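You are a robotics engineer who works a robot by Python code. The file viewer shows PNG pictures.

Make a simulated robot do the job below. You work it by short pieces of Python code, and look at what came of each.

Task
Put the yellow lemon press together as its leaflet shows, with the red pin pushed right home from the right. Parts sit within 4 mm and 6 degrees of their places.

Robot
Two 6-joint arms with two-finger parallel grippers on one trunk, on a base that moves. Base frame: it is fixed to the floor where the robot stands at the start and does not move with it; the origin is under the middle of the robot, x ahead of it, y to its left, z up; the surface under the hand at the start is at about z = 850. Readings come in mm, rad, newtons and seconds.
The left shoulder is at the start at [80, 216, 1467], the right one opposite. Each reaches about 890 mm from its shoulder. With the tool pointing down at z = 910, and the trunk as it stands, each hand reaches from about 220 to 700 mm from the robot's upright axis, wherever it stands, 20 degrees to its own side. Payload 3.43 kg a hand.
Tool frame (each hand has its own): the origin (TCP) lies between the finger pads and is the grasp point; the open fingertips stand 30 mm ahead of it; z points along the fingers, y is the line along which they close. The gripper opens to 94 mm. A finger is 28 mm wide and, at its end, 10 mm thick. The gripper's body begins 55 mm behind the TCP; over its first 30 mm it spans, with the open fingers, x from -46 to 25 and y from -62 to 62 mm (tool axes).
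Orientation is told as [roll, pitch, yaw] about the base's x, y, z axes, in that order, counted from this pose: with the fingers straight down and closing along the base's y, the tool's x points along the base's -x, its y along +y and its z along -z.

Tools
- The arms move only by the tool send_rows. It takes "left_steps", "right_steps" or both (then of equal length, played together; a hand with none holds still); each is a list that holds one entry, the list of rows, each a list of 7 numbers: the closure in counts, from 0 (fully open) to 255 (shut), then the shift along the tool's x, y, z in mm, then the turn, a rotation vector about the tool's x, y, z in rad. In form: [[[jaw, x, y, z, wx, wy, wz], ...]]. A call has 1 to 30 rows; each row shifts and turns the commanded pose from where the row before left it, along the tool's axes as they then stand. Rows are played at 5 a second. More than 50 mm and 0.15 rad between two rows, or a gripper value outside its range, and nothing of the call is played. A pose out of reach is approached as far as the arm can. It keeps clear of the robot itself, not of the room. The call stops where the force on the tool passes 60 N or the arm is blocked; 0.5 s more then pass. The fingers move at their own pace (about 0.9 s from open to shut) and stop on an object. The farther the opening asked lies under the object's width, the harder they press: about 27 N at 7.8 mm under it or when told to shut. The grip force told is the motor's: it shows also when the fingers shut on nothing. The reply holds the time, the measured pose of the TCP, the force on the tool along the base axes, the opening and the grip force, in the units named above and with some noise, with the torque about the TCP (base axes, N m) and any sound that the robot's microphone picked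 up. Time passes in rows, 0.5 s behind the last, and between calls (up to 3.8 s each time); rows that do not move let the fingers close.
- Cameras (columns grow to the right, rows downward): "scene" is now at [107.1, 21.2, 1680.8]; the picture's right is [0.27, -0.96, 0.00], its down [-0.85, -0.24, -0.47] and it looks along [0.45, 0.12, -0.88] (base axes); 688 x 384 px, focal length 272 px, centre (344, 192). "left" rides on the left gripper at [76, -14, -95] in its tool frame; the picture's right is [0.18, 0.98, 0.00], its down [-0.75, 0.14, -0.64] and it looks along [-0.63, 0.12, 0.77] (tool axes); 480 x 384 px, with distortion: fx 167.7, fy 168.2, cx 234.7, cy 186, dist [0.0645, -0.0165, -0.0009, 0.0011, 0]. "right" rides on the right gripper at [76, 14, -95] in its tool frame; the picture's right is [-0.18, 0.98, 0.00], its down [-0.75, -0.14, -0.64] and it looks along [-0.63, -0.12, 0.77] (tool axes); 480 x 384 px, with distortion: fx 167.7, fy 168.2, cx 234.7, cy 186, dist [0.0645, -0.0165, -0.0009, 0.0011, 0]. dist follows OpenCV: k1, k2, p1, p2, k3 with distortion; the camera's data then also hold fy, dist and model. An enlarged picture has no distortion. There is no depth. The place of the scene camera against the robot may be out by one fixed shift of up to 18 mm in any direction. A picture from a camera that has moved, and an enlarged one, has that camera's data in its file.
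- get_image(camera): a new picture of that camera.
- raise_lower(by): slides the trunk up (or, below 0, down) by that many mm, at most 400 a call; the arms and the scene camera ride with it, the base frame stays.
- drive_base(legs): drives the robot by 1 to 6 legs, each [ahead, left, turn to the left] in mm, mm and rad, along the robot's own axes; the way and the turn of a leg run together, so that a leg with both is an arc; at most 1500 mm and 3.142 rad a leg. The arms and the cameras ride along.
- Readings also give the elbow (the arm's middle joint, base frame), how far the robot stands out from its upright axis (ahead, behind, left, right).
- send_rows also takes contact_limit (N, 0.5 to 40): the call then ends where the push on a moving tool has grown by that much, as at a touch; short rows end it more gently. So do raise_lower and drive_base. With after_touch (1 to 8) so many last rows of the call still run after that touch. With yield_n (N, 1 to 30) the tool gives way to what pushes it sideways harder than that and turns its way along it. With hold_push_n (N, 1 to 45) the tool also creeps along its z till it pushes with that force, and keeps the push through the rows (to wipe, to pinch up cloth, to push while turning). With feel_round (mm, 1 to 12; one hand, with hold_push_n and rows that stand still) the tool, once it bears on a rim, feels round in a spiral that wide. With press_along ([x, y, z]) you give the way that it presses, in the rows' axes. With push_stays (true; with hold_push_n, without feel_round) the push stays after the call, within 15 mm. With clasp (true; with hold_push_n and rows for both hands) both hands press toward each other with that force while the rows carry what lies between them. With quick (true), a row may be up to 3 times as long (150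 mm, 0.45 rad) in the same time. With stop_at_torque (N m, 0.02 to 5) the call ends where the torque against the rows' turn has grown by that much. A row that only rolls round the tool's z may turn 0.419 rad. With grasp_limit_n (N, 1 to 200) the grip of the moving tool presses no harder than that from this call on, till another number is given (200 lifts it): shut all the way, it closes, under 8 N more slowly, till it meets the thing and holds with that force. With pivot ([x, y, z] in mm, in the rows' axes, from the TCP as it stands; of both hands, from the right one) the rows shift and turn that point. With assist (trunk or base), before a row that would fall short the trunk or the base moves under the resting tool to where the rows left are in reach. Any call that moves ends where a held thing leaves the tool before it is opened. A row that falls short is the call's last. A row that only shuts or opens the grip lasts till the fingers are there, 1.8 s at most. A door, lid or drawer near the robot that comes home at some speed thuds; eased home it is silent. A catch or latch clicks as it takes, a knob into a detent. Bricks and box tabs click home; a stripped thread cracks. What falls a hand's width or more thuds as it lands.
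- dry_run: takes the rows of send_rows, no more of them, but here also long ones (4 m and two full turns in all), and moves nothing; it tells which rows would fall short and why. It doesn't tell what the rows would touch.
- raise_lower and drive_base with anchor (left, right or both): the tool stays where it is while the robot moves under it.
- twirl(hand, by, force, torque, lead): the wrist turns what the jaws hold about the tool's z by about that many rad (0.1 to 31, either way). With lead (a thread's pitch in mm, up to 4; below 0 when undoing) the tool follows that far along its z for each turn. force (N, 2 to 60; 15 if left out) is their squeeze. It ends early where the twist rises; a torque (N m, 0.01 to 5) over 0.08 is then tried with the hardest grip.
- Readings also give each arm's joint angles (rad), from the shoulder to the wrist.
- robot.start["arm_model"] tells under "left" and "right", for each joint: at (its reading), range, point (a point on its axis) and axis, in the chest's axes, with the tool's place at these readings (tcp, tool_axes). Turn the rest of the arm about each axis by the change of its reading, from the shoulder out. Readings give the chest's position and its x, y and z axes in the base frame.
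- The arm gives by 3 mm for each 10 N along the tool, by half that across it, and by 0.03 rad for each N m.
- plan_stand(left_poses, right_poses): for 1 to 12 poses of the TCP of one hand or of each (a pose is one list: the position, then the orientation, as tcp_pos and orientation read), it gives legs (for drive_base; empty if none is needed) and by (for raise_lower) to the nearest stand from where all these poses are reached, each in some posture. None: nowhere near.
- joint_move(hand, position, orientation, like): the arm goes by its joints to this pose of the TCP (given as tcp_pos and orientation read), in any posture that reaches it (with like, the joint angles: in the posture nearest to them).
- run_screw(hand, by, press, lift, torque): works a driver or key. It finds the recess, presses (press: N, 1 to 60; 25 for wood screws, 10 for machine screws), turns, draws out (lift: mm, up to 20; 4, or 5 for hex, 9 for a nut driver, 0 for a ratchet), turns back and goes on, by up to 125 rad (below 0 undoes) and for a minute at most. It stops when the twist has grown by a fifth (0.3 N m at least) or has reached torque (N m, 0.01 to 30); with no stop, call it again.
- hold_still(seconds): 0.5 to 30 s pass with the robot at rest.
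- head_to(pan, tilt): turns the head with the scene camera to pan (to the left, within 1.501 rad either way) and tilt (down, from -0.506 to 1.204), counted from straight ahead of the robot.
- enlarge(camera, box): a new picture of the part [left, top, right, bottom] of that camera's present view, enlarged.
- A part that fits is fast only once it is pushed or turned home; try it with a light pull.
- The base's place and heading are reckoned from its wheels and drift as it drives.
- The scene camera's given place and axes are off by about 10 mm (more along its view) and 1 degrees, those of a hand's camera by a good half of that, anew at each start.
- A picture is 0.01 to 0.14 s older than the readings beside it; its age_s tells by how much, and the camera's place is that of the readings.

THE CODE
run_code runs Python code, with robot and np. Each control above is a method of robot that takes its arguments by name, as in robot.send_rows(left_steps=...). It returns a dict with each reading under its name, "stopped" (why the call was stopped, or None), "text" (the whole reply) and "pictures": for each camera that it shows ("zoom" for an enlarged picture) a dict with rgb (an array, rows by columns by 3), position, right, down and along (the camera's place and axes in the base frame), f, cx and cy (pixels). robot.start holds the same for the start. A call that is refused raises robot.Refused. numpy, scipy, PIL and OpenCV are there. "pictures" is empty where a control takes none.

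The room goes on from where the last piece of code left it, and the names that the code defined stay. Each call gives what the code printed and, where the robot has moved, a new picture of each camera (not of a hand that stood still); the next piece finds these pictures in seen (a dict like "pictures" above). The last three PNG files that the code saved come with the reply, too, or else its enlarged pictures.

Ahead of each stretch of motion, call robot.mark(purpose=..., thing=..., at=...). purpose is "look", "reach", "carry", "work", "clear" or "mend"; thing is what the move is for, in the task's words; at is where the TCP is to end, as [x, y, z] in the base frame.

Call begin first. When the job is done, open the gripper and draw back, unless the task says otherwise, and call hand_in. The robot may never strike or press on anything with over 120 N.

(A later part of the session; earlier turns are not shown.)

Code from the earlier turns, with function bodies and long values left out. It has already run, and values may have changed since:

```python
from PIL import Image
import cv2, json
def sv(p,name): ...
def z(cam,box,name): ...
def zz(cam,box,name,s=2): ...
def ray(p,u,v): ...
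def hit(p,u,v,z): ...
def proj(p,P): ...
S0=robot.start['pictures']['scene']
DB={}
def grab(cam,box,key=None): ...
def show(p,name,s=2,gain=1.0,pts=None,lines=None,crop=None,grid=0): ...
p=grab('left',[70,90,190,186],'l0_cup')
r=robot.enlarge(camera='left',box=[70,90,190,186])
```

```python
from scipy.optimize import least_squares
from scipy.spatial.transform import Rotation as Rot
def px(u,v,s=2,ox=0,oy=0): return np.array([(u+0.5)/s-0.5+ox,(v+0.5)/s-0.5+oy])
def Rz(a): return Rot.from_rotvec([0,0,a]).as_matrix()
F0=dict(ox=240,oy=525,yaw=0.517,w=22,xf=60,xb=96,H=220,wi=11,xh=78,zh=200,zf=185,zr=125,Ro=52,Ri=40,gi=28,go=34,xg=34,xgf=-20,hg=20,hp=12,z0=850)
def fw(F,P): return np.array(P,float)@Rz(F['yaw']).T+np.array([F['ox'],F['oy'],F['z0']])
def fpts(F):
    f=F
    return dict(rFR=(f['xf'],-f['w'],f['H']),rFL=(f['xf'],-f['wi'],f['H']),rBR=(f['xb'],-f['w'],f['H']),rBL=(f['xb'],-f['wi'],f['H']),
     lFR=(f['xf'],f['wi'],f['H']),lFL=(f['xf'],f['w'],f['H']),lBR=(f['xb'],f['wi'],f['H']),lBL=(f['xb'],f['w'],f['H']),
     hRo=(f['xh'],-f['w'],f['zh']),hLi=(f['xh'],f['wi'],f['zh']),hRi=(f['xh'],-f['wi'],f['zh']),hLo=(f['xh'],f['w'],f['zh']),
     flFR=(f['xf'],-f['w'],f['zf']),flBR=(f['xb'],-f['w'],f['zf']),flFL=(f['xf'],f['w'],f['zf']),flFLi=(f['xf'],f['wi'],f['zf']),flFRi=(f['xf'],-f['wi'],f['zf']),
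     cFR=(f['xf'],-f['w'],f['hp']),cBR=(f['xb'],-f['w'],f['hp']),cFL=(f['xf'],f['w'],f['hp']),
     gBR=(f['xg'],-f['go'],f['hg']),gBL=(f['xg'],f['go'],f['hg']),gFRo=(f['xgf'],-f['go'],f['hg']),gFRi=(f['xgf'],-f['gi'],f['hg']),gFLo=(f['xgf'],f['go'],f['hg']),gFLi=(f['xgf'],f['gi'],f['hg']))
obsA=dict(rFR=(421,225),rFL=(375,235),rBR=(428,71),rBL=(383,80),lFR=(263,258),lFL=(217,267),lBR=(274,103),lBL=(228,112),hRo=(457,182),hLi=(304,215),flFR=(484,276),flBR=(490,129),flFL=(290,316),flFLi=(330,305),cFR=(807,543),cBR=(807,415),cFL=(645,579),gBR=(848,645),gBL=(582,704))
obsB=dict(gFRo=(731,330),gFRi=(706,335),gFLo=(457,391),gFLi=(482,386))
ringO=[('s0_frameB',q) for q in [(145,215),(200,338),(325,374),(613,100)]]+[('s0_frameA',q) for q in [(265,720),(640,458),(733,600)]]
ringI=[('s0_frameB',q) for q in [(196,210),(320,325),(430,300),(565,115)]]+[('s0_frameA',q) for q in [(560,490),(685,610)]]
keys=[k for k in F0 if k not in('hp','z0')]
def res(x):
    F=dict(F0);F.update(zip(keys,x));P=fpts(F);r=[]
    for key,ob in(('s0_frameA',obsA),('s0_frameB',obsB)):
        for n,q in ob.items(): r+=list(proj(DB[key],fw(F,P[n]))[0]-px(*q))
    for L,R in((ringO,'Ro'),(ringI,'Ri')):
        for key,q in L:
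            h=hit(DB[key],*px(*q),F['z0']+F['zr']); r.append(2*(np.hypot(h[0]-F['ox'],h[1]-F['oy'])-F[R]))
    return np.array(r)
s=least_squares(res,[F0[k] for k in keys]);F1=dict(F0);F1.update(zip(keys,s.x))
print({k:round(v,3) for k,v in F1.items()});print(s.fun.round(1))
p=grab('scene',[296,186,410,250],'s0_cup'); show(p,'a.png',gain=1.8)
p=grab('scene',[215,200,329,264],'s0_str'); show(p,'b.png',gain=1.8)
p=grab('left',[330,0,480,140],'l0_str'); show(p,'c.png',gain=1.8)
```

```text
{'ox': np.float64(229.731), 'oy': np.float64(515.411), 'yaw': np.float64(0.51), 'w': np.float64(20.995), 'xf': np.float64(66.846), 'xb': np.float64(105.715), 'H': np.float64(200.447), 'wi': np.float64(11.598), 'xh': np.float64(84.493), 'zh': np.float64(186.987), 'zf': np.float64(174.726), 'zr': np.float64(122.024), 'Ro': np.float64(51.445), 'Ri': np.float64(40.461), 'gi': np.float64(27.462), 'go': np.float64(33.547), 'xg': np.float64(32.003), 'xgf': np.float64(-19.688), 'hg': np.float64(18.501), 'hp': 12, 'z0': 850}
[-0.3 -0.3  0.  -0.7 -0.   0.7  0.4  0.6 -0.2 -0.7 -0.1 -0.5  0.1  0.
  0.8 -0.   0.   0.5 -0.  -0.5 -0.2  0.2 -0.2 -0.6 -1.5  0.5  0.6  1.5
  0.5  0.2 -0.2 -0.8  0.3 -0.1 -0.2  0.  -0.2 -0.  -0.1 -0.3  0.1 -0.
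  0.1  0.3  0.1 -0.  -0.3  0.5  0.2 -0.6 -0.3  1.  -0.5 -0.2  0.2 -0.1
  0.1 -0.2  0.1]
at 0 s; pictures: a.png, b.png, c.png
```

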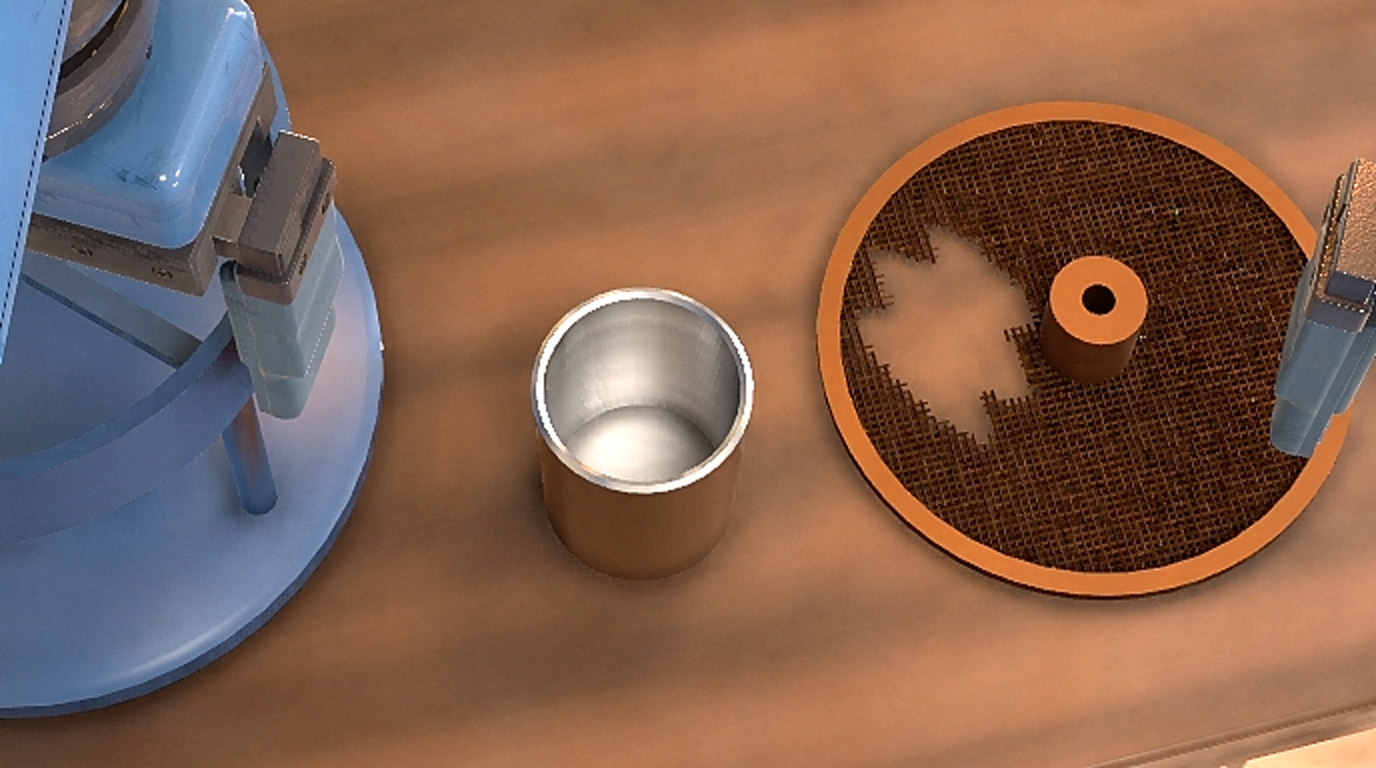

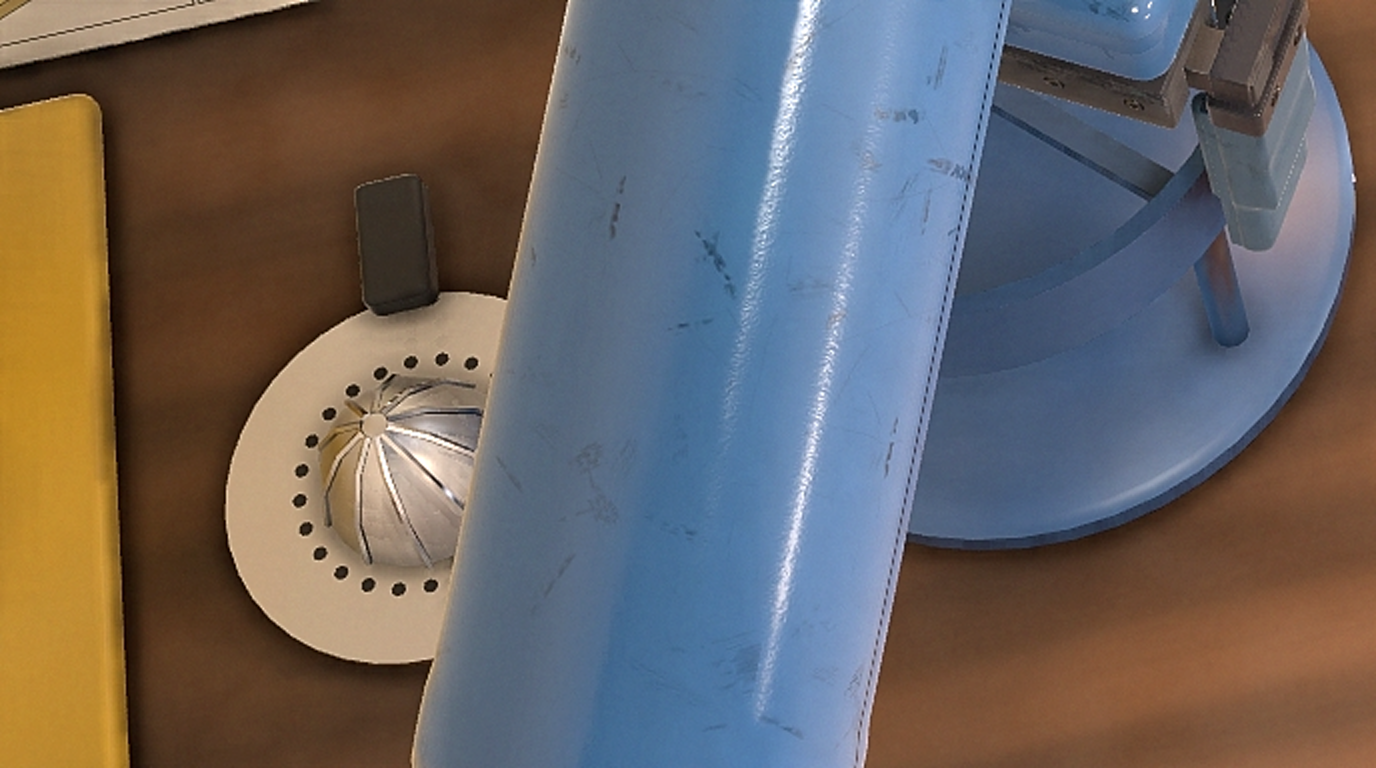

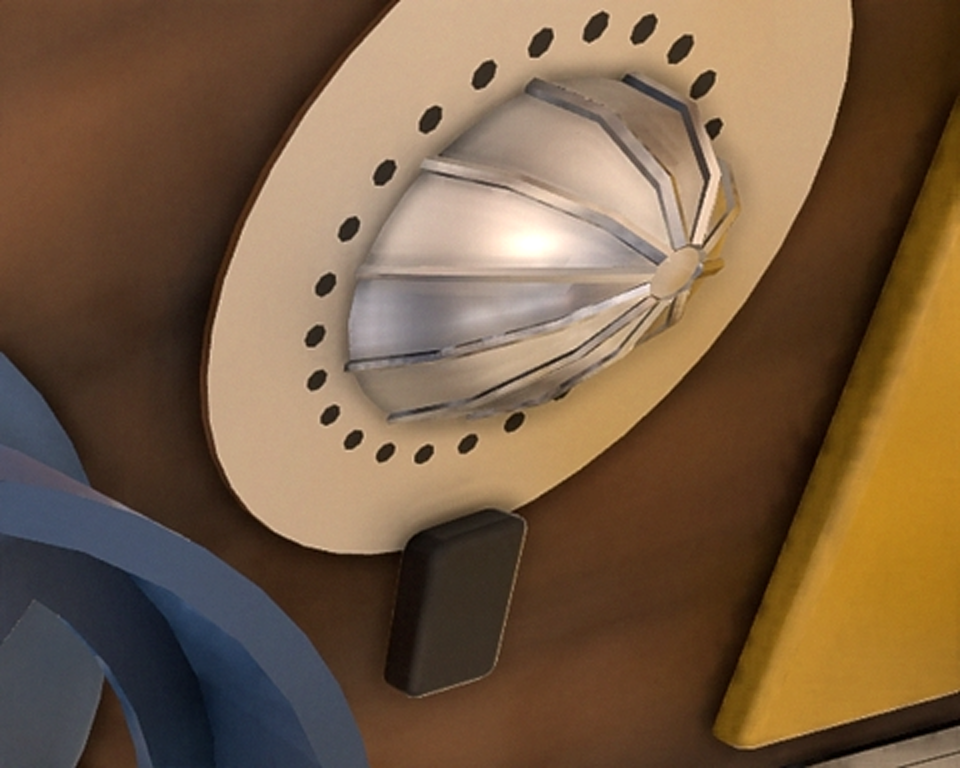

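```python
R0=np.diag([-1.,1,-1])
def ori2R(o): return Rot.from_euler('xyz',o).as_matrix()@R0
def R2ori(R): return Rot.from_matrix(R@R0.T).as_euler('xyz')
ST=dict(robot.start)
def pose(h,st=None):
    st=st or ST
    return np.array(st[h+'_tcp_pos'],float),ori2R(st[h+'_orientation'])
def fingerlines(h,op=94,st=None):
    t,R=pose(h,st);L=[]
    for sg in(1,-1):
        y0=sg*op/2;y1=sg*(op/2+10)
        L.append(np.array([[-14,y0,30],[14,y0,30],[14,y1,30],[-14,y1,30],[-14,y0,30],[-14,y0,0],[14,y0,0],[14,y0,30]])@R.T+t)
    return L
p=grab('left',[100,100,380,280],'l0_f'); show(p,'a.png',s=3,gain=1.8,lines=fingerlines('left'))
p=grab('right',[100,100,380,280],'r0_f'); show(p,'b.png',s=3,gain=1.8,lines=fingerlines('right'))
p=grab('scene',[300,170,440,250],'s0_f'); show(p,'c.png',s=2,gain=1.8,lines=fingerlines('right')+fingerlines('left'))
```

```text
at 0 s; pictures: a.png, b.png, c.png
```

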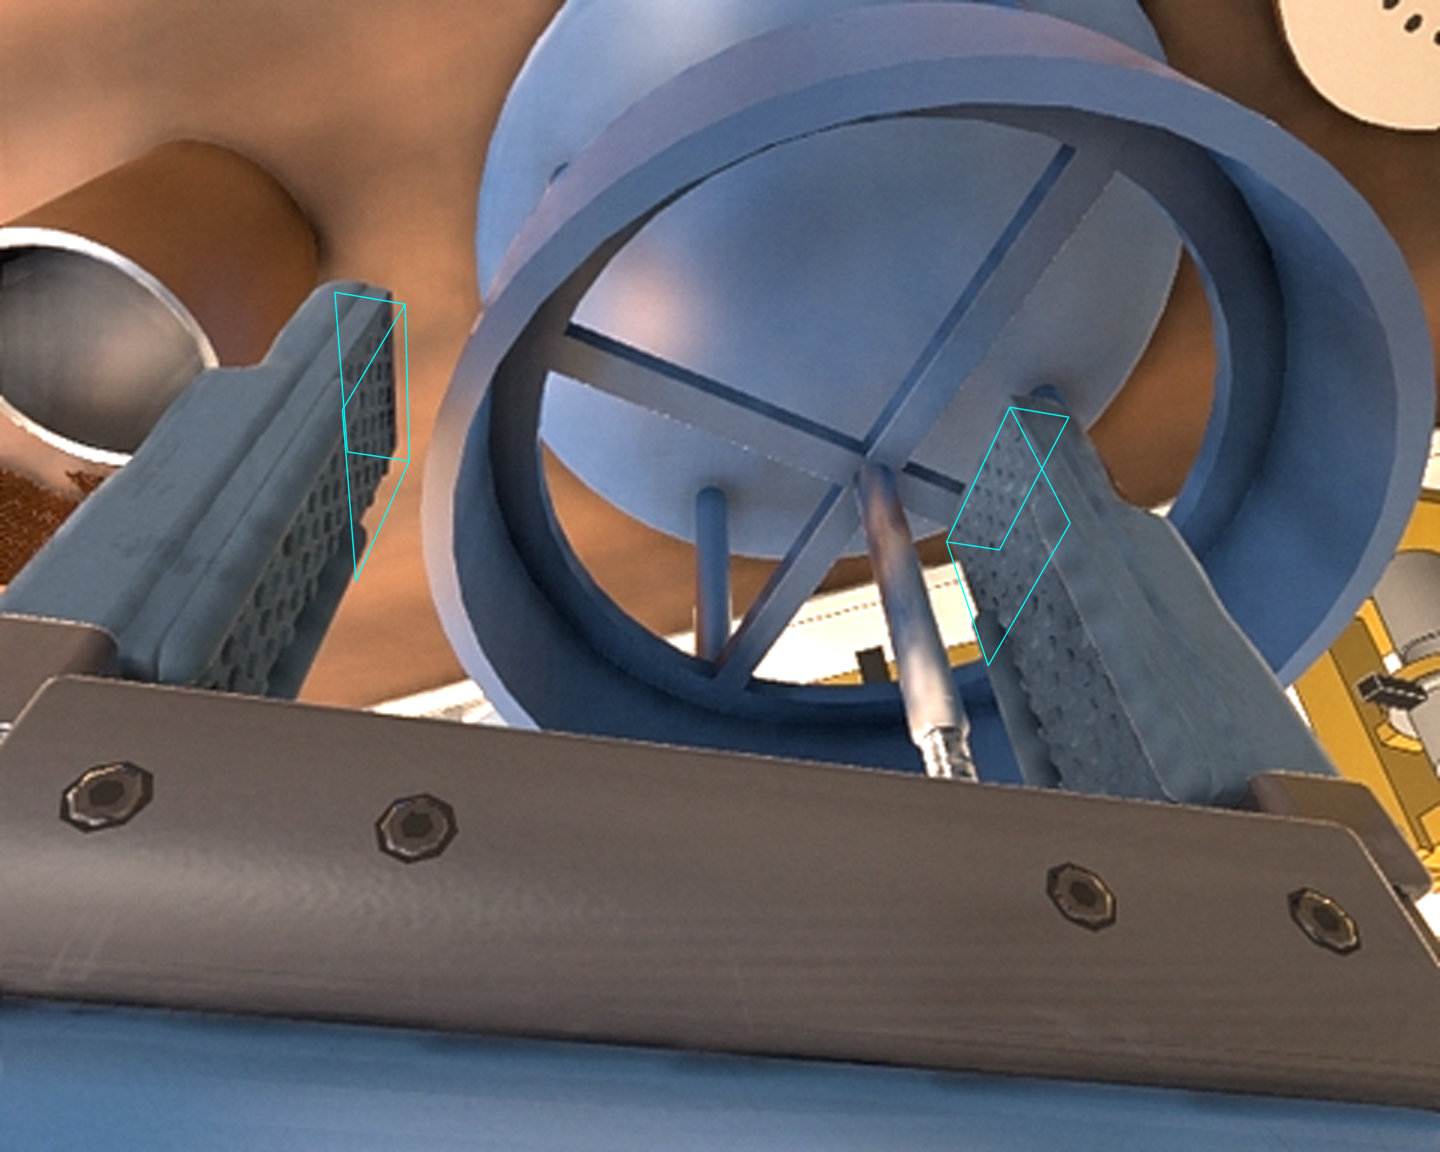

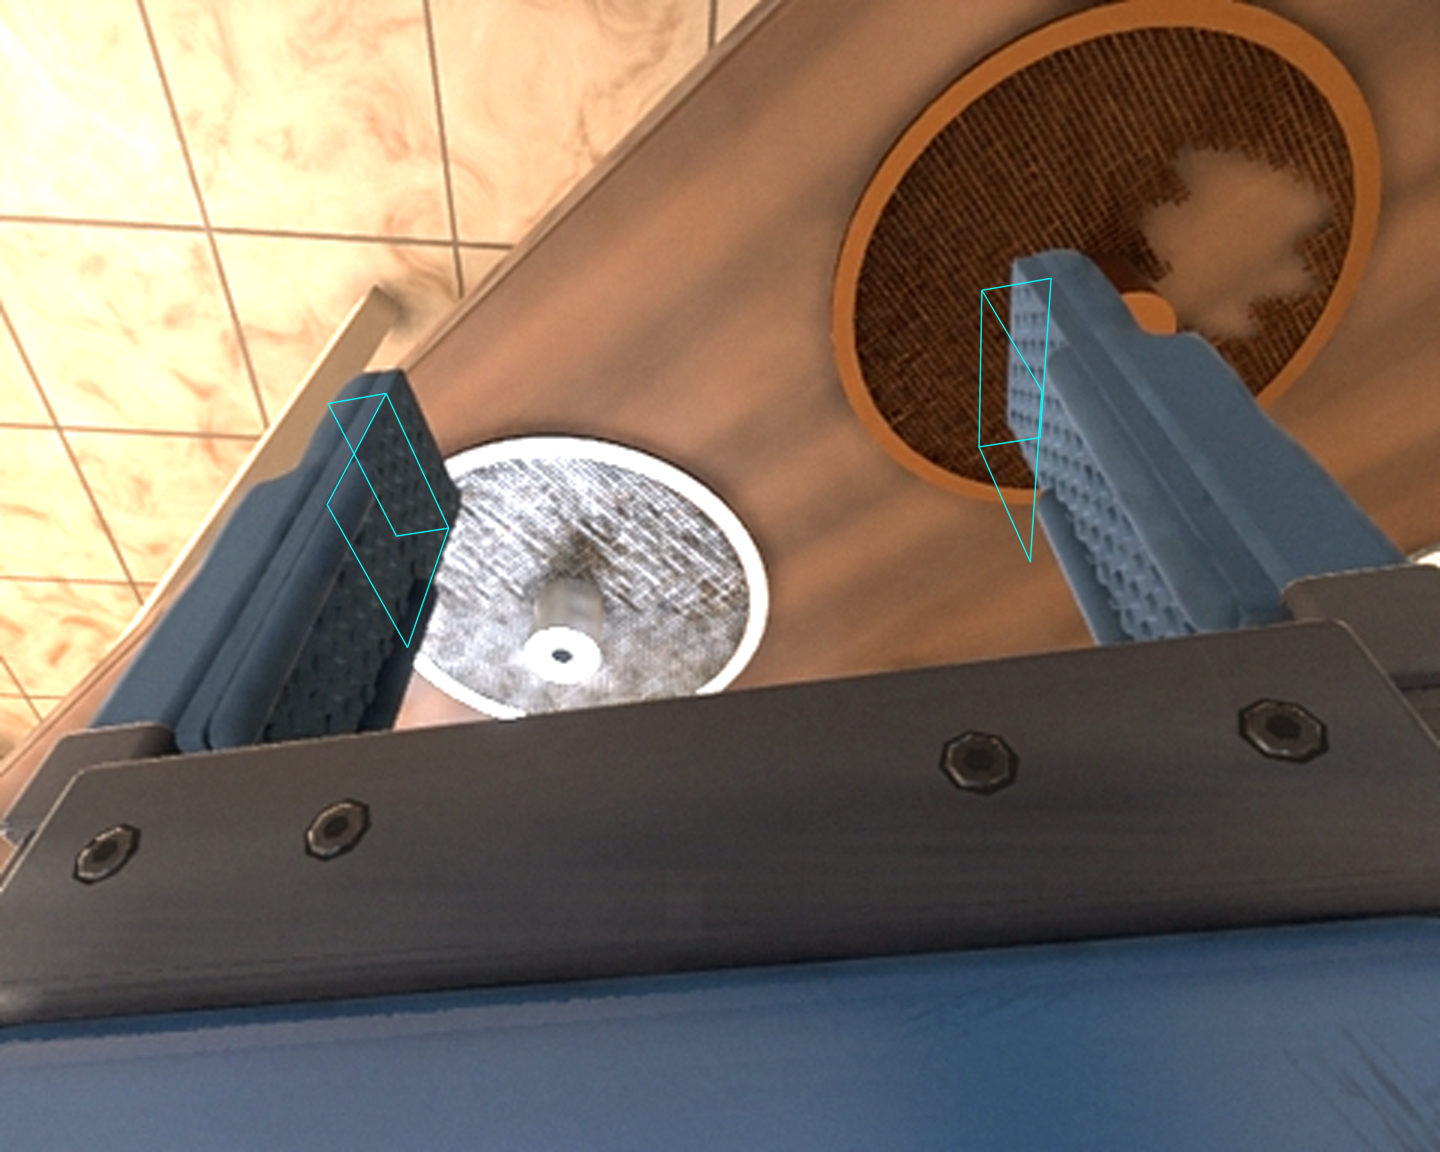

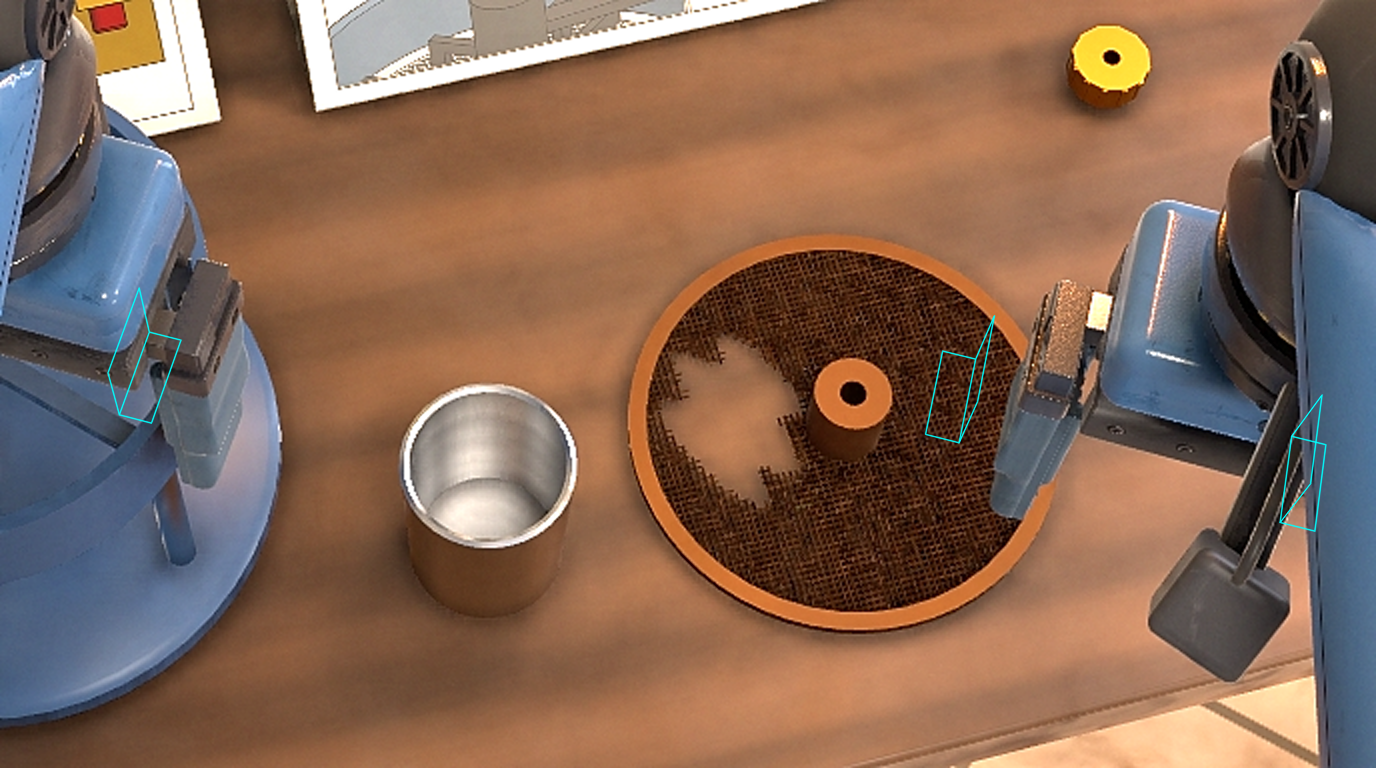

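```python
for i in range(2):
    r=robot.get_image(camera='left'); print(r['text'], r['pictures']['left']['position'], r['pictures']['left']['along'])
p=grab('left',[0,100,130,240],'l0_l'); show(p,'a.png',s=3,gain=1.8)
p=grab('right',[330,0,480,140],'r0_cup'); show(p,'b.png',s=3,gain=1.8)
p=grab('right',[350,130,480,290],'r0_leaf'); show(p,'c.png',s=3,gain=1.5)
```

```text
taken [ 316.5  226.5 1093.5] [ 0.6315  0.116  -0.7666]
taken [ 316.5  226.5 1093.5] [ 0.6315  0.116  -0.7666]
at 0 s; pictures: a.png, b.png, c.png
```

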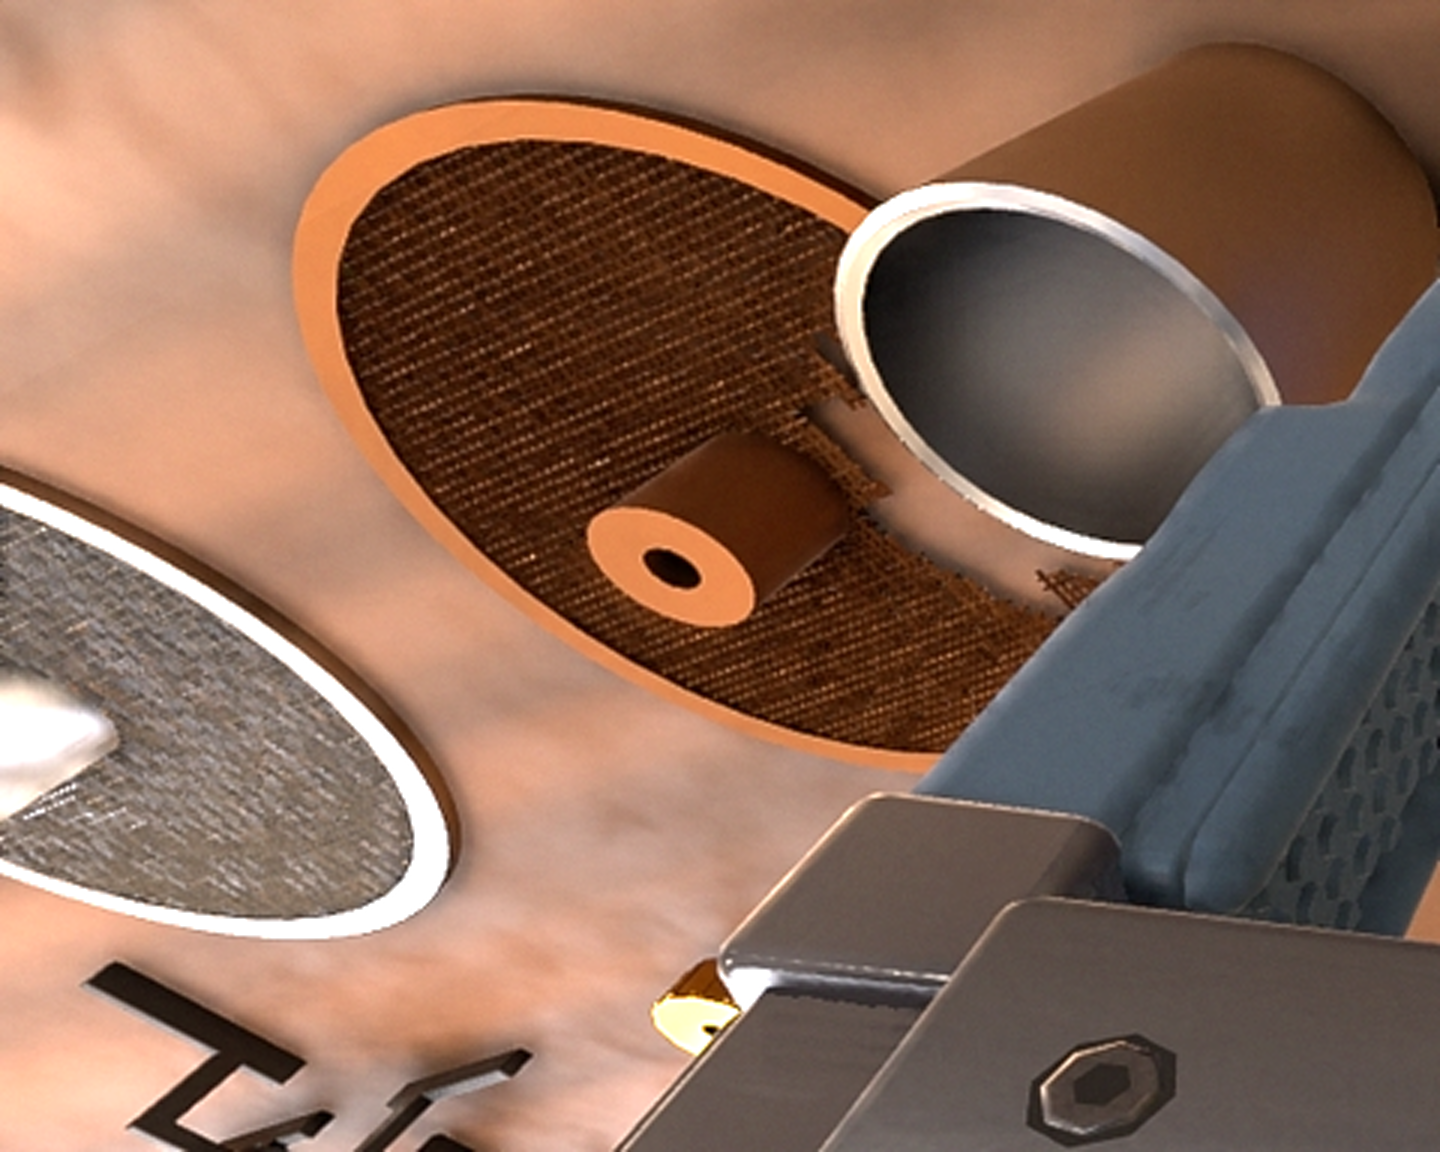

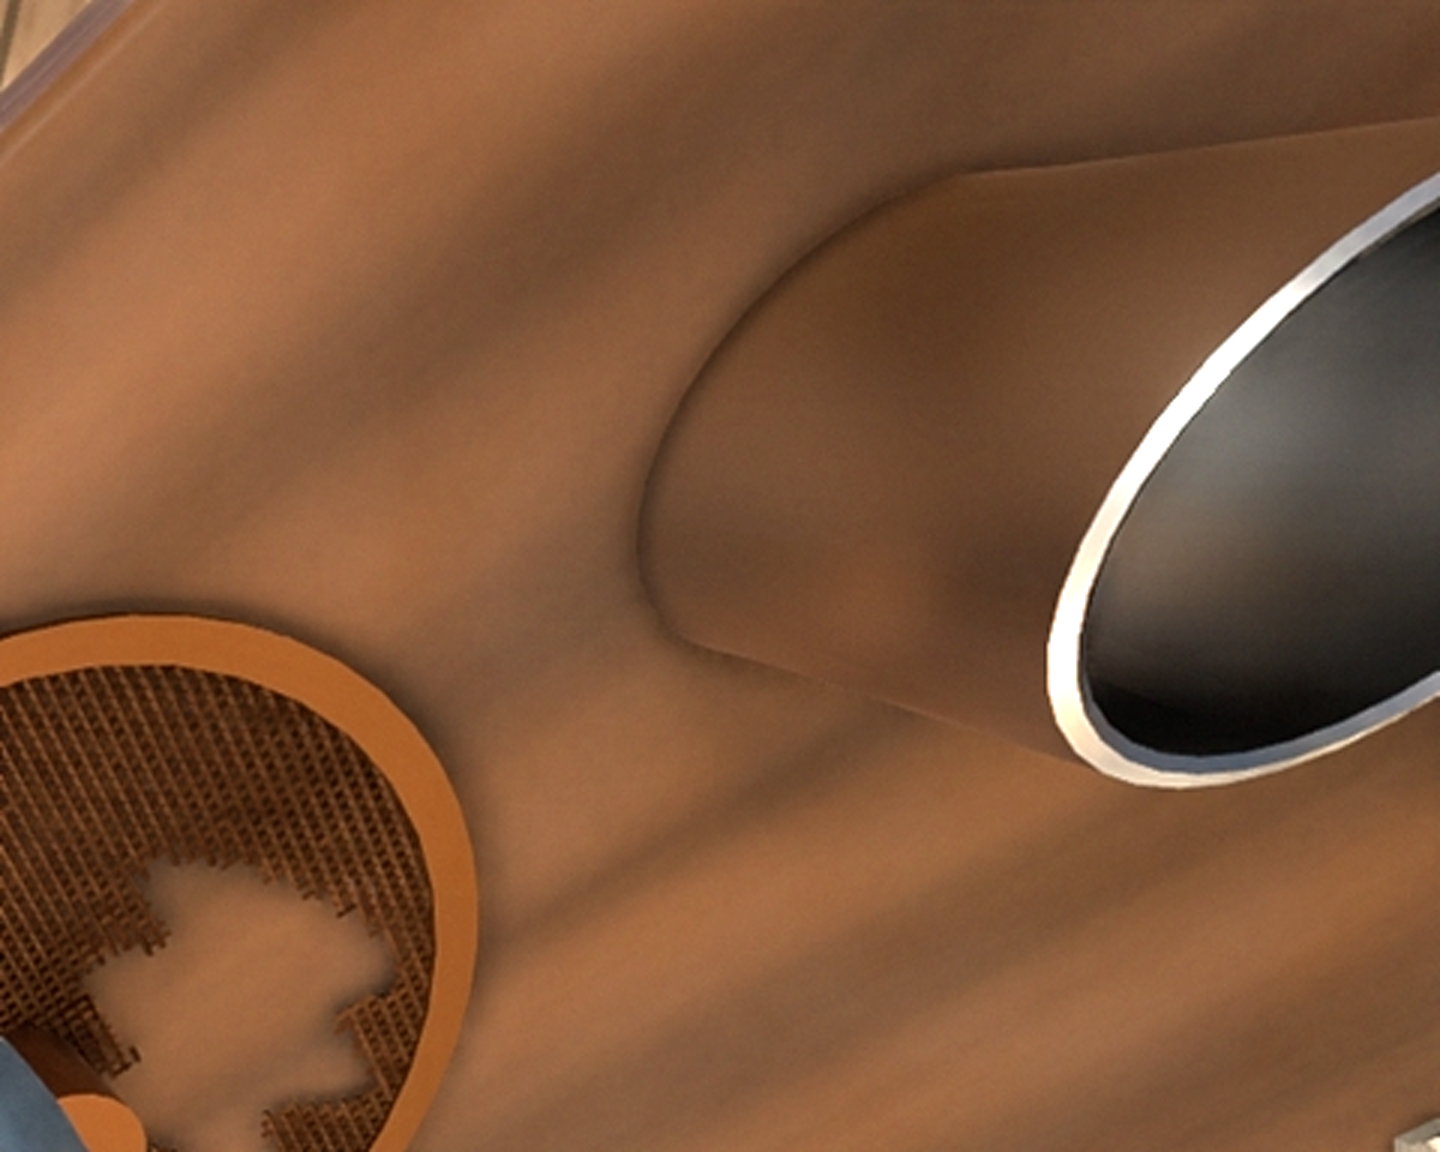

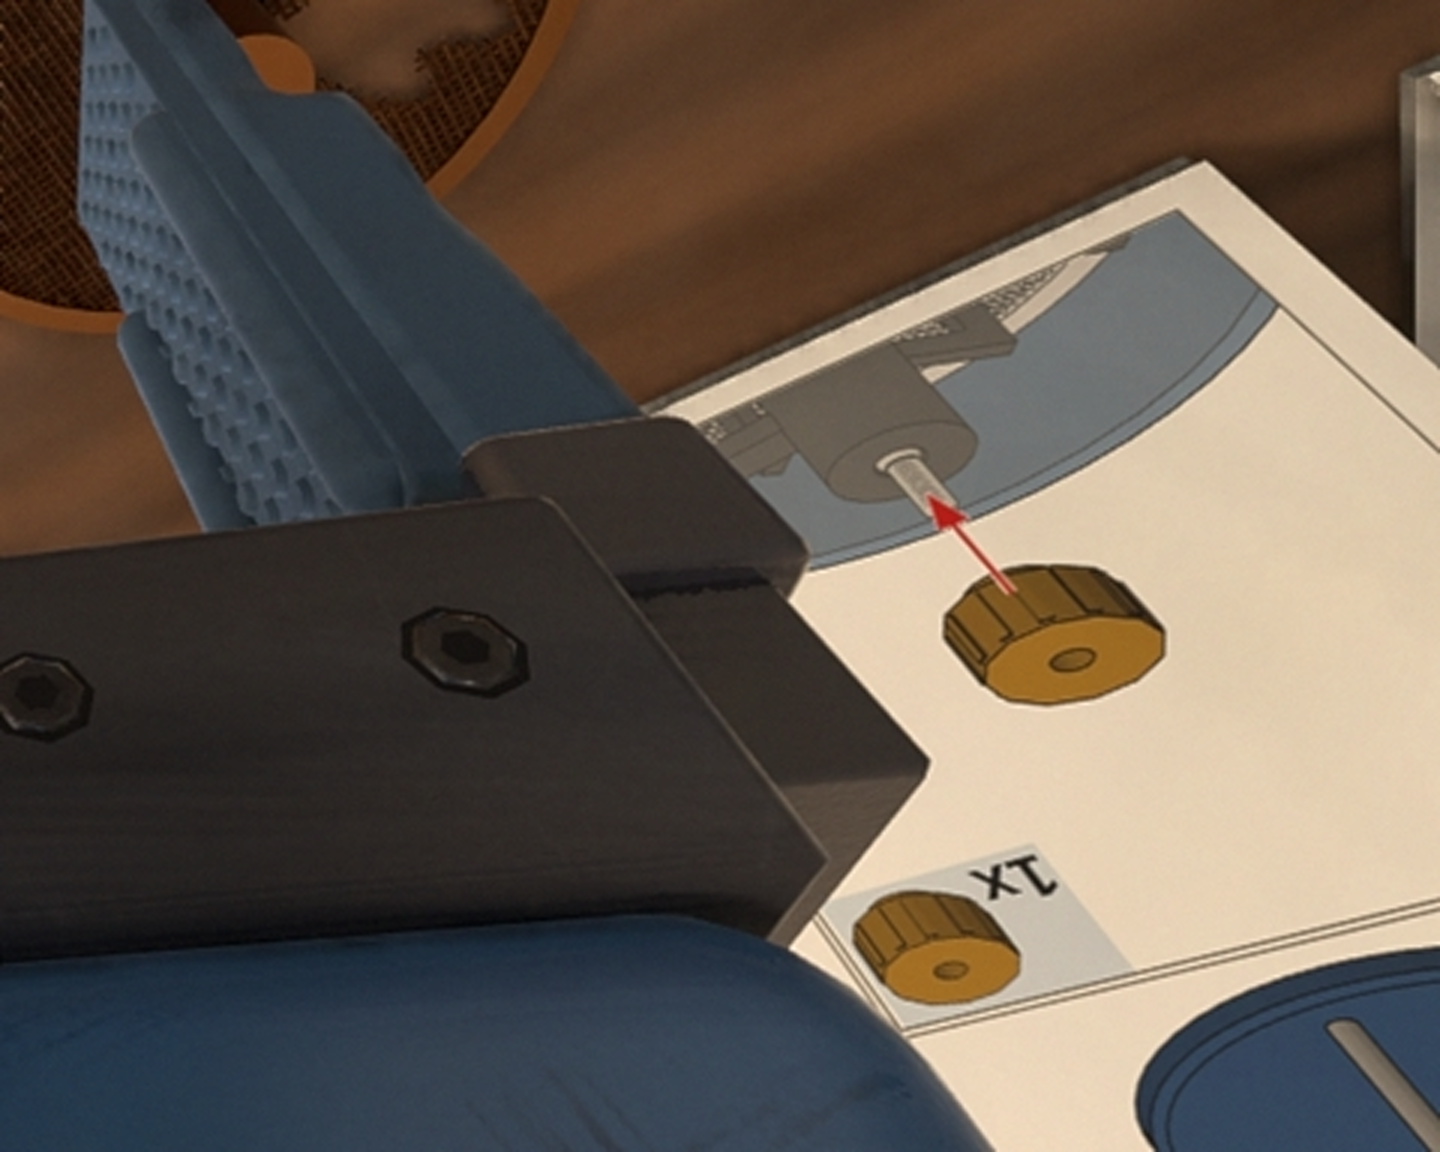

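```python
p=grab('scene',[296,136,410,200],'s0_leaf2'); show(p,'a.png',s=2,gain=1.5)
p=grab('scene',[180,150,294,214],'s0_leaf1'); show(p,'b.png',s=2,gain=1.5)
p=grab('left',[340,130,480,330],'l0_leaf'); show(p,'c.png',s=3,gain=1.5)
```

```text
at 0 s; pictures: a.png, b.png, c.png
```

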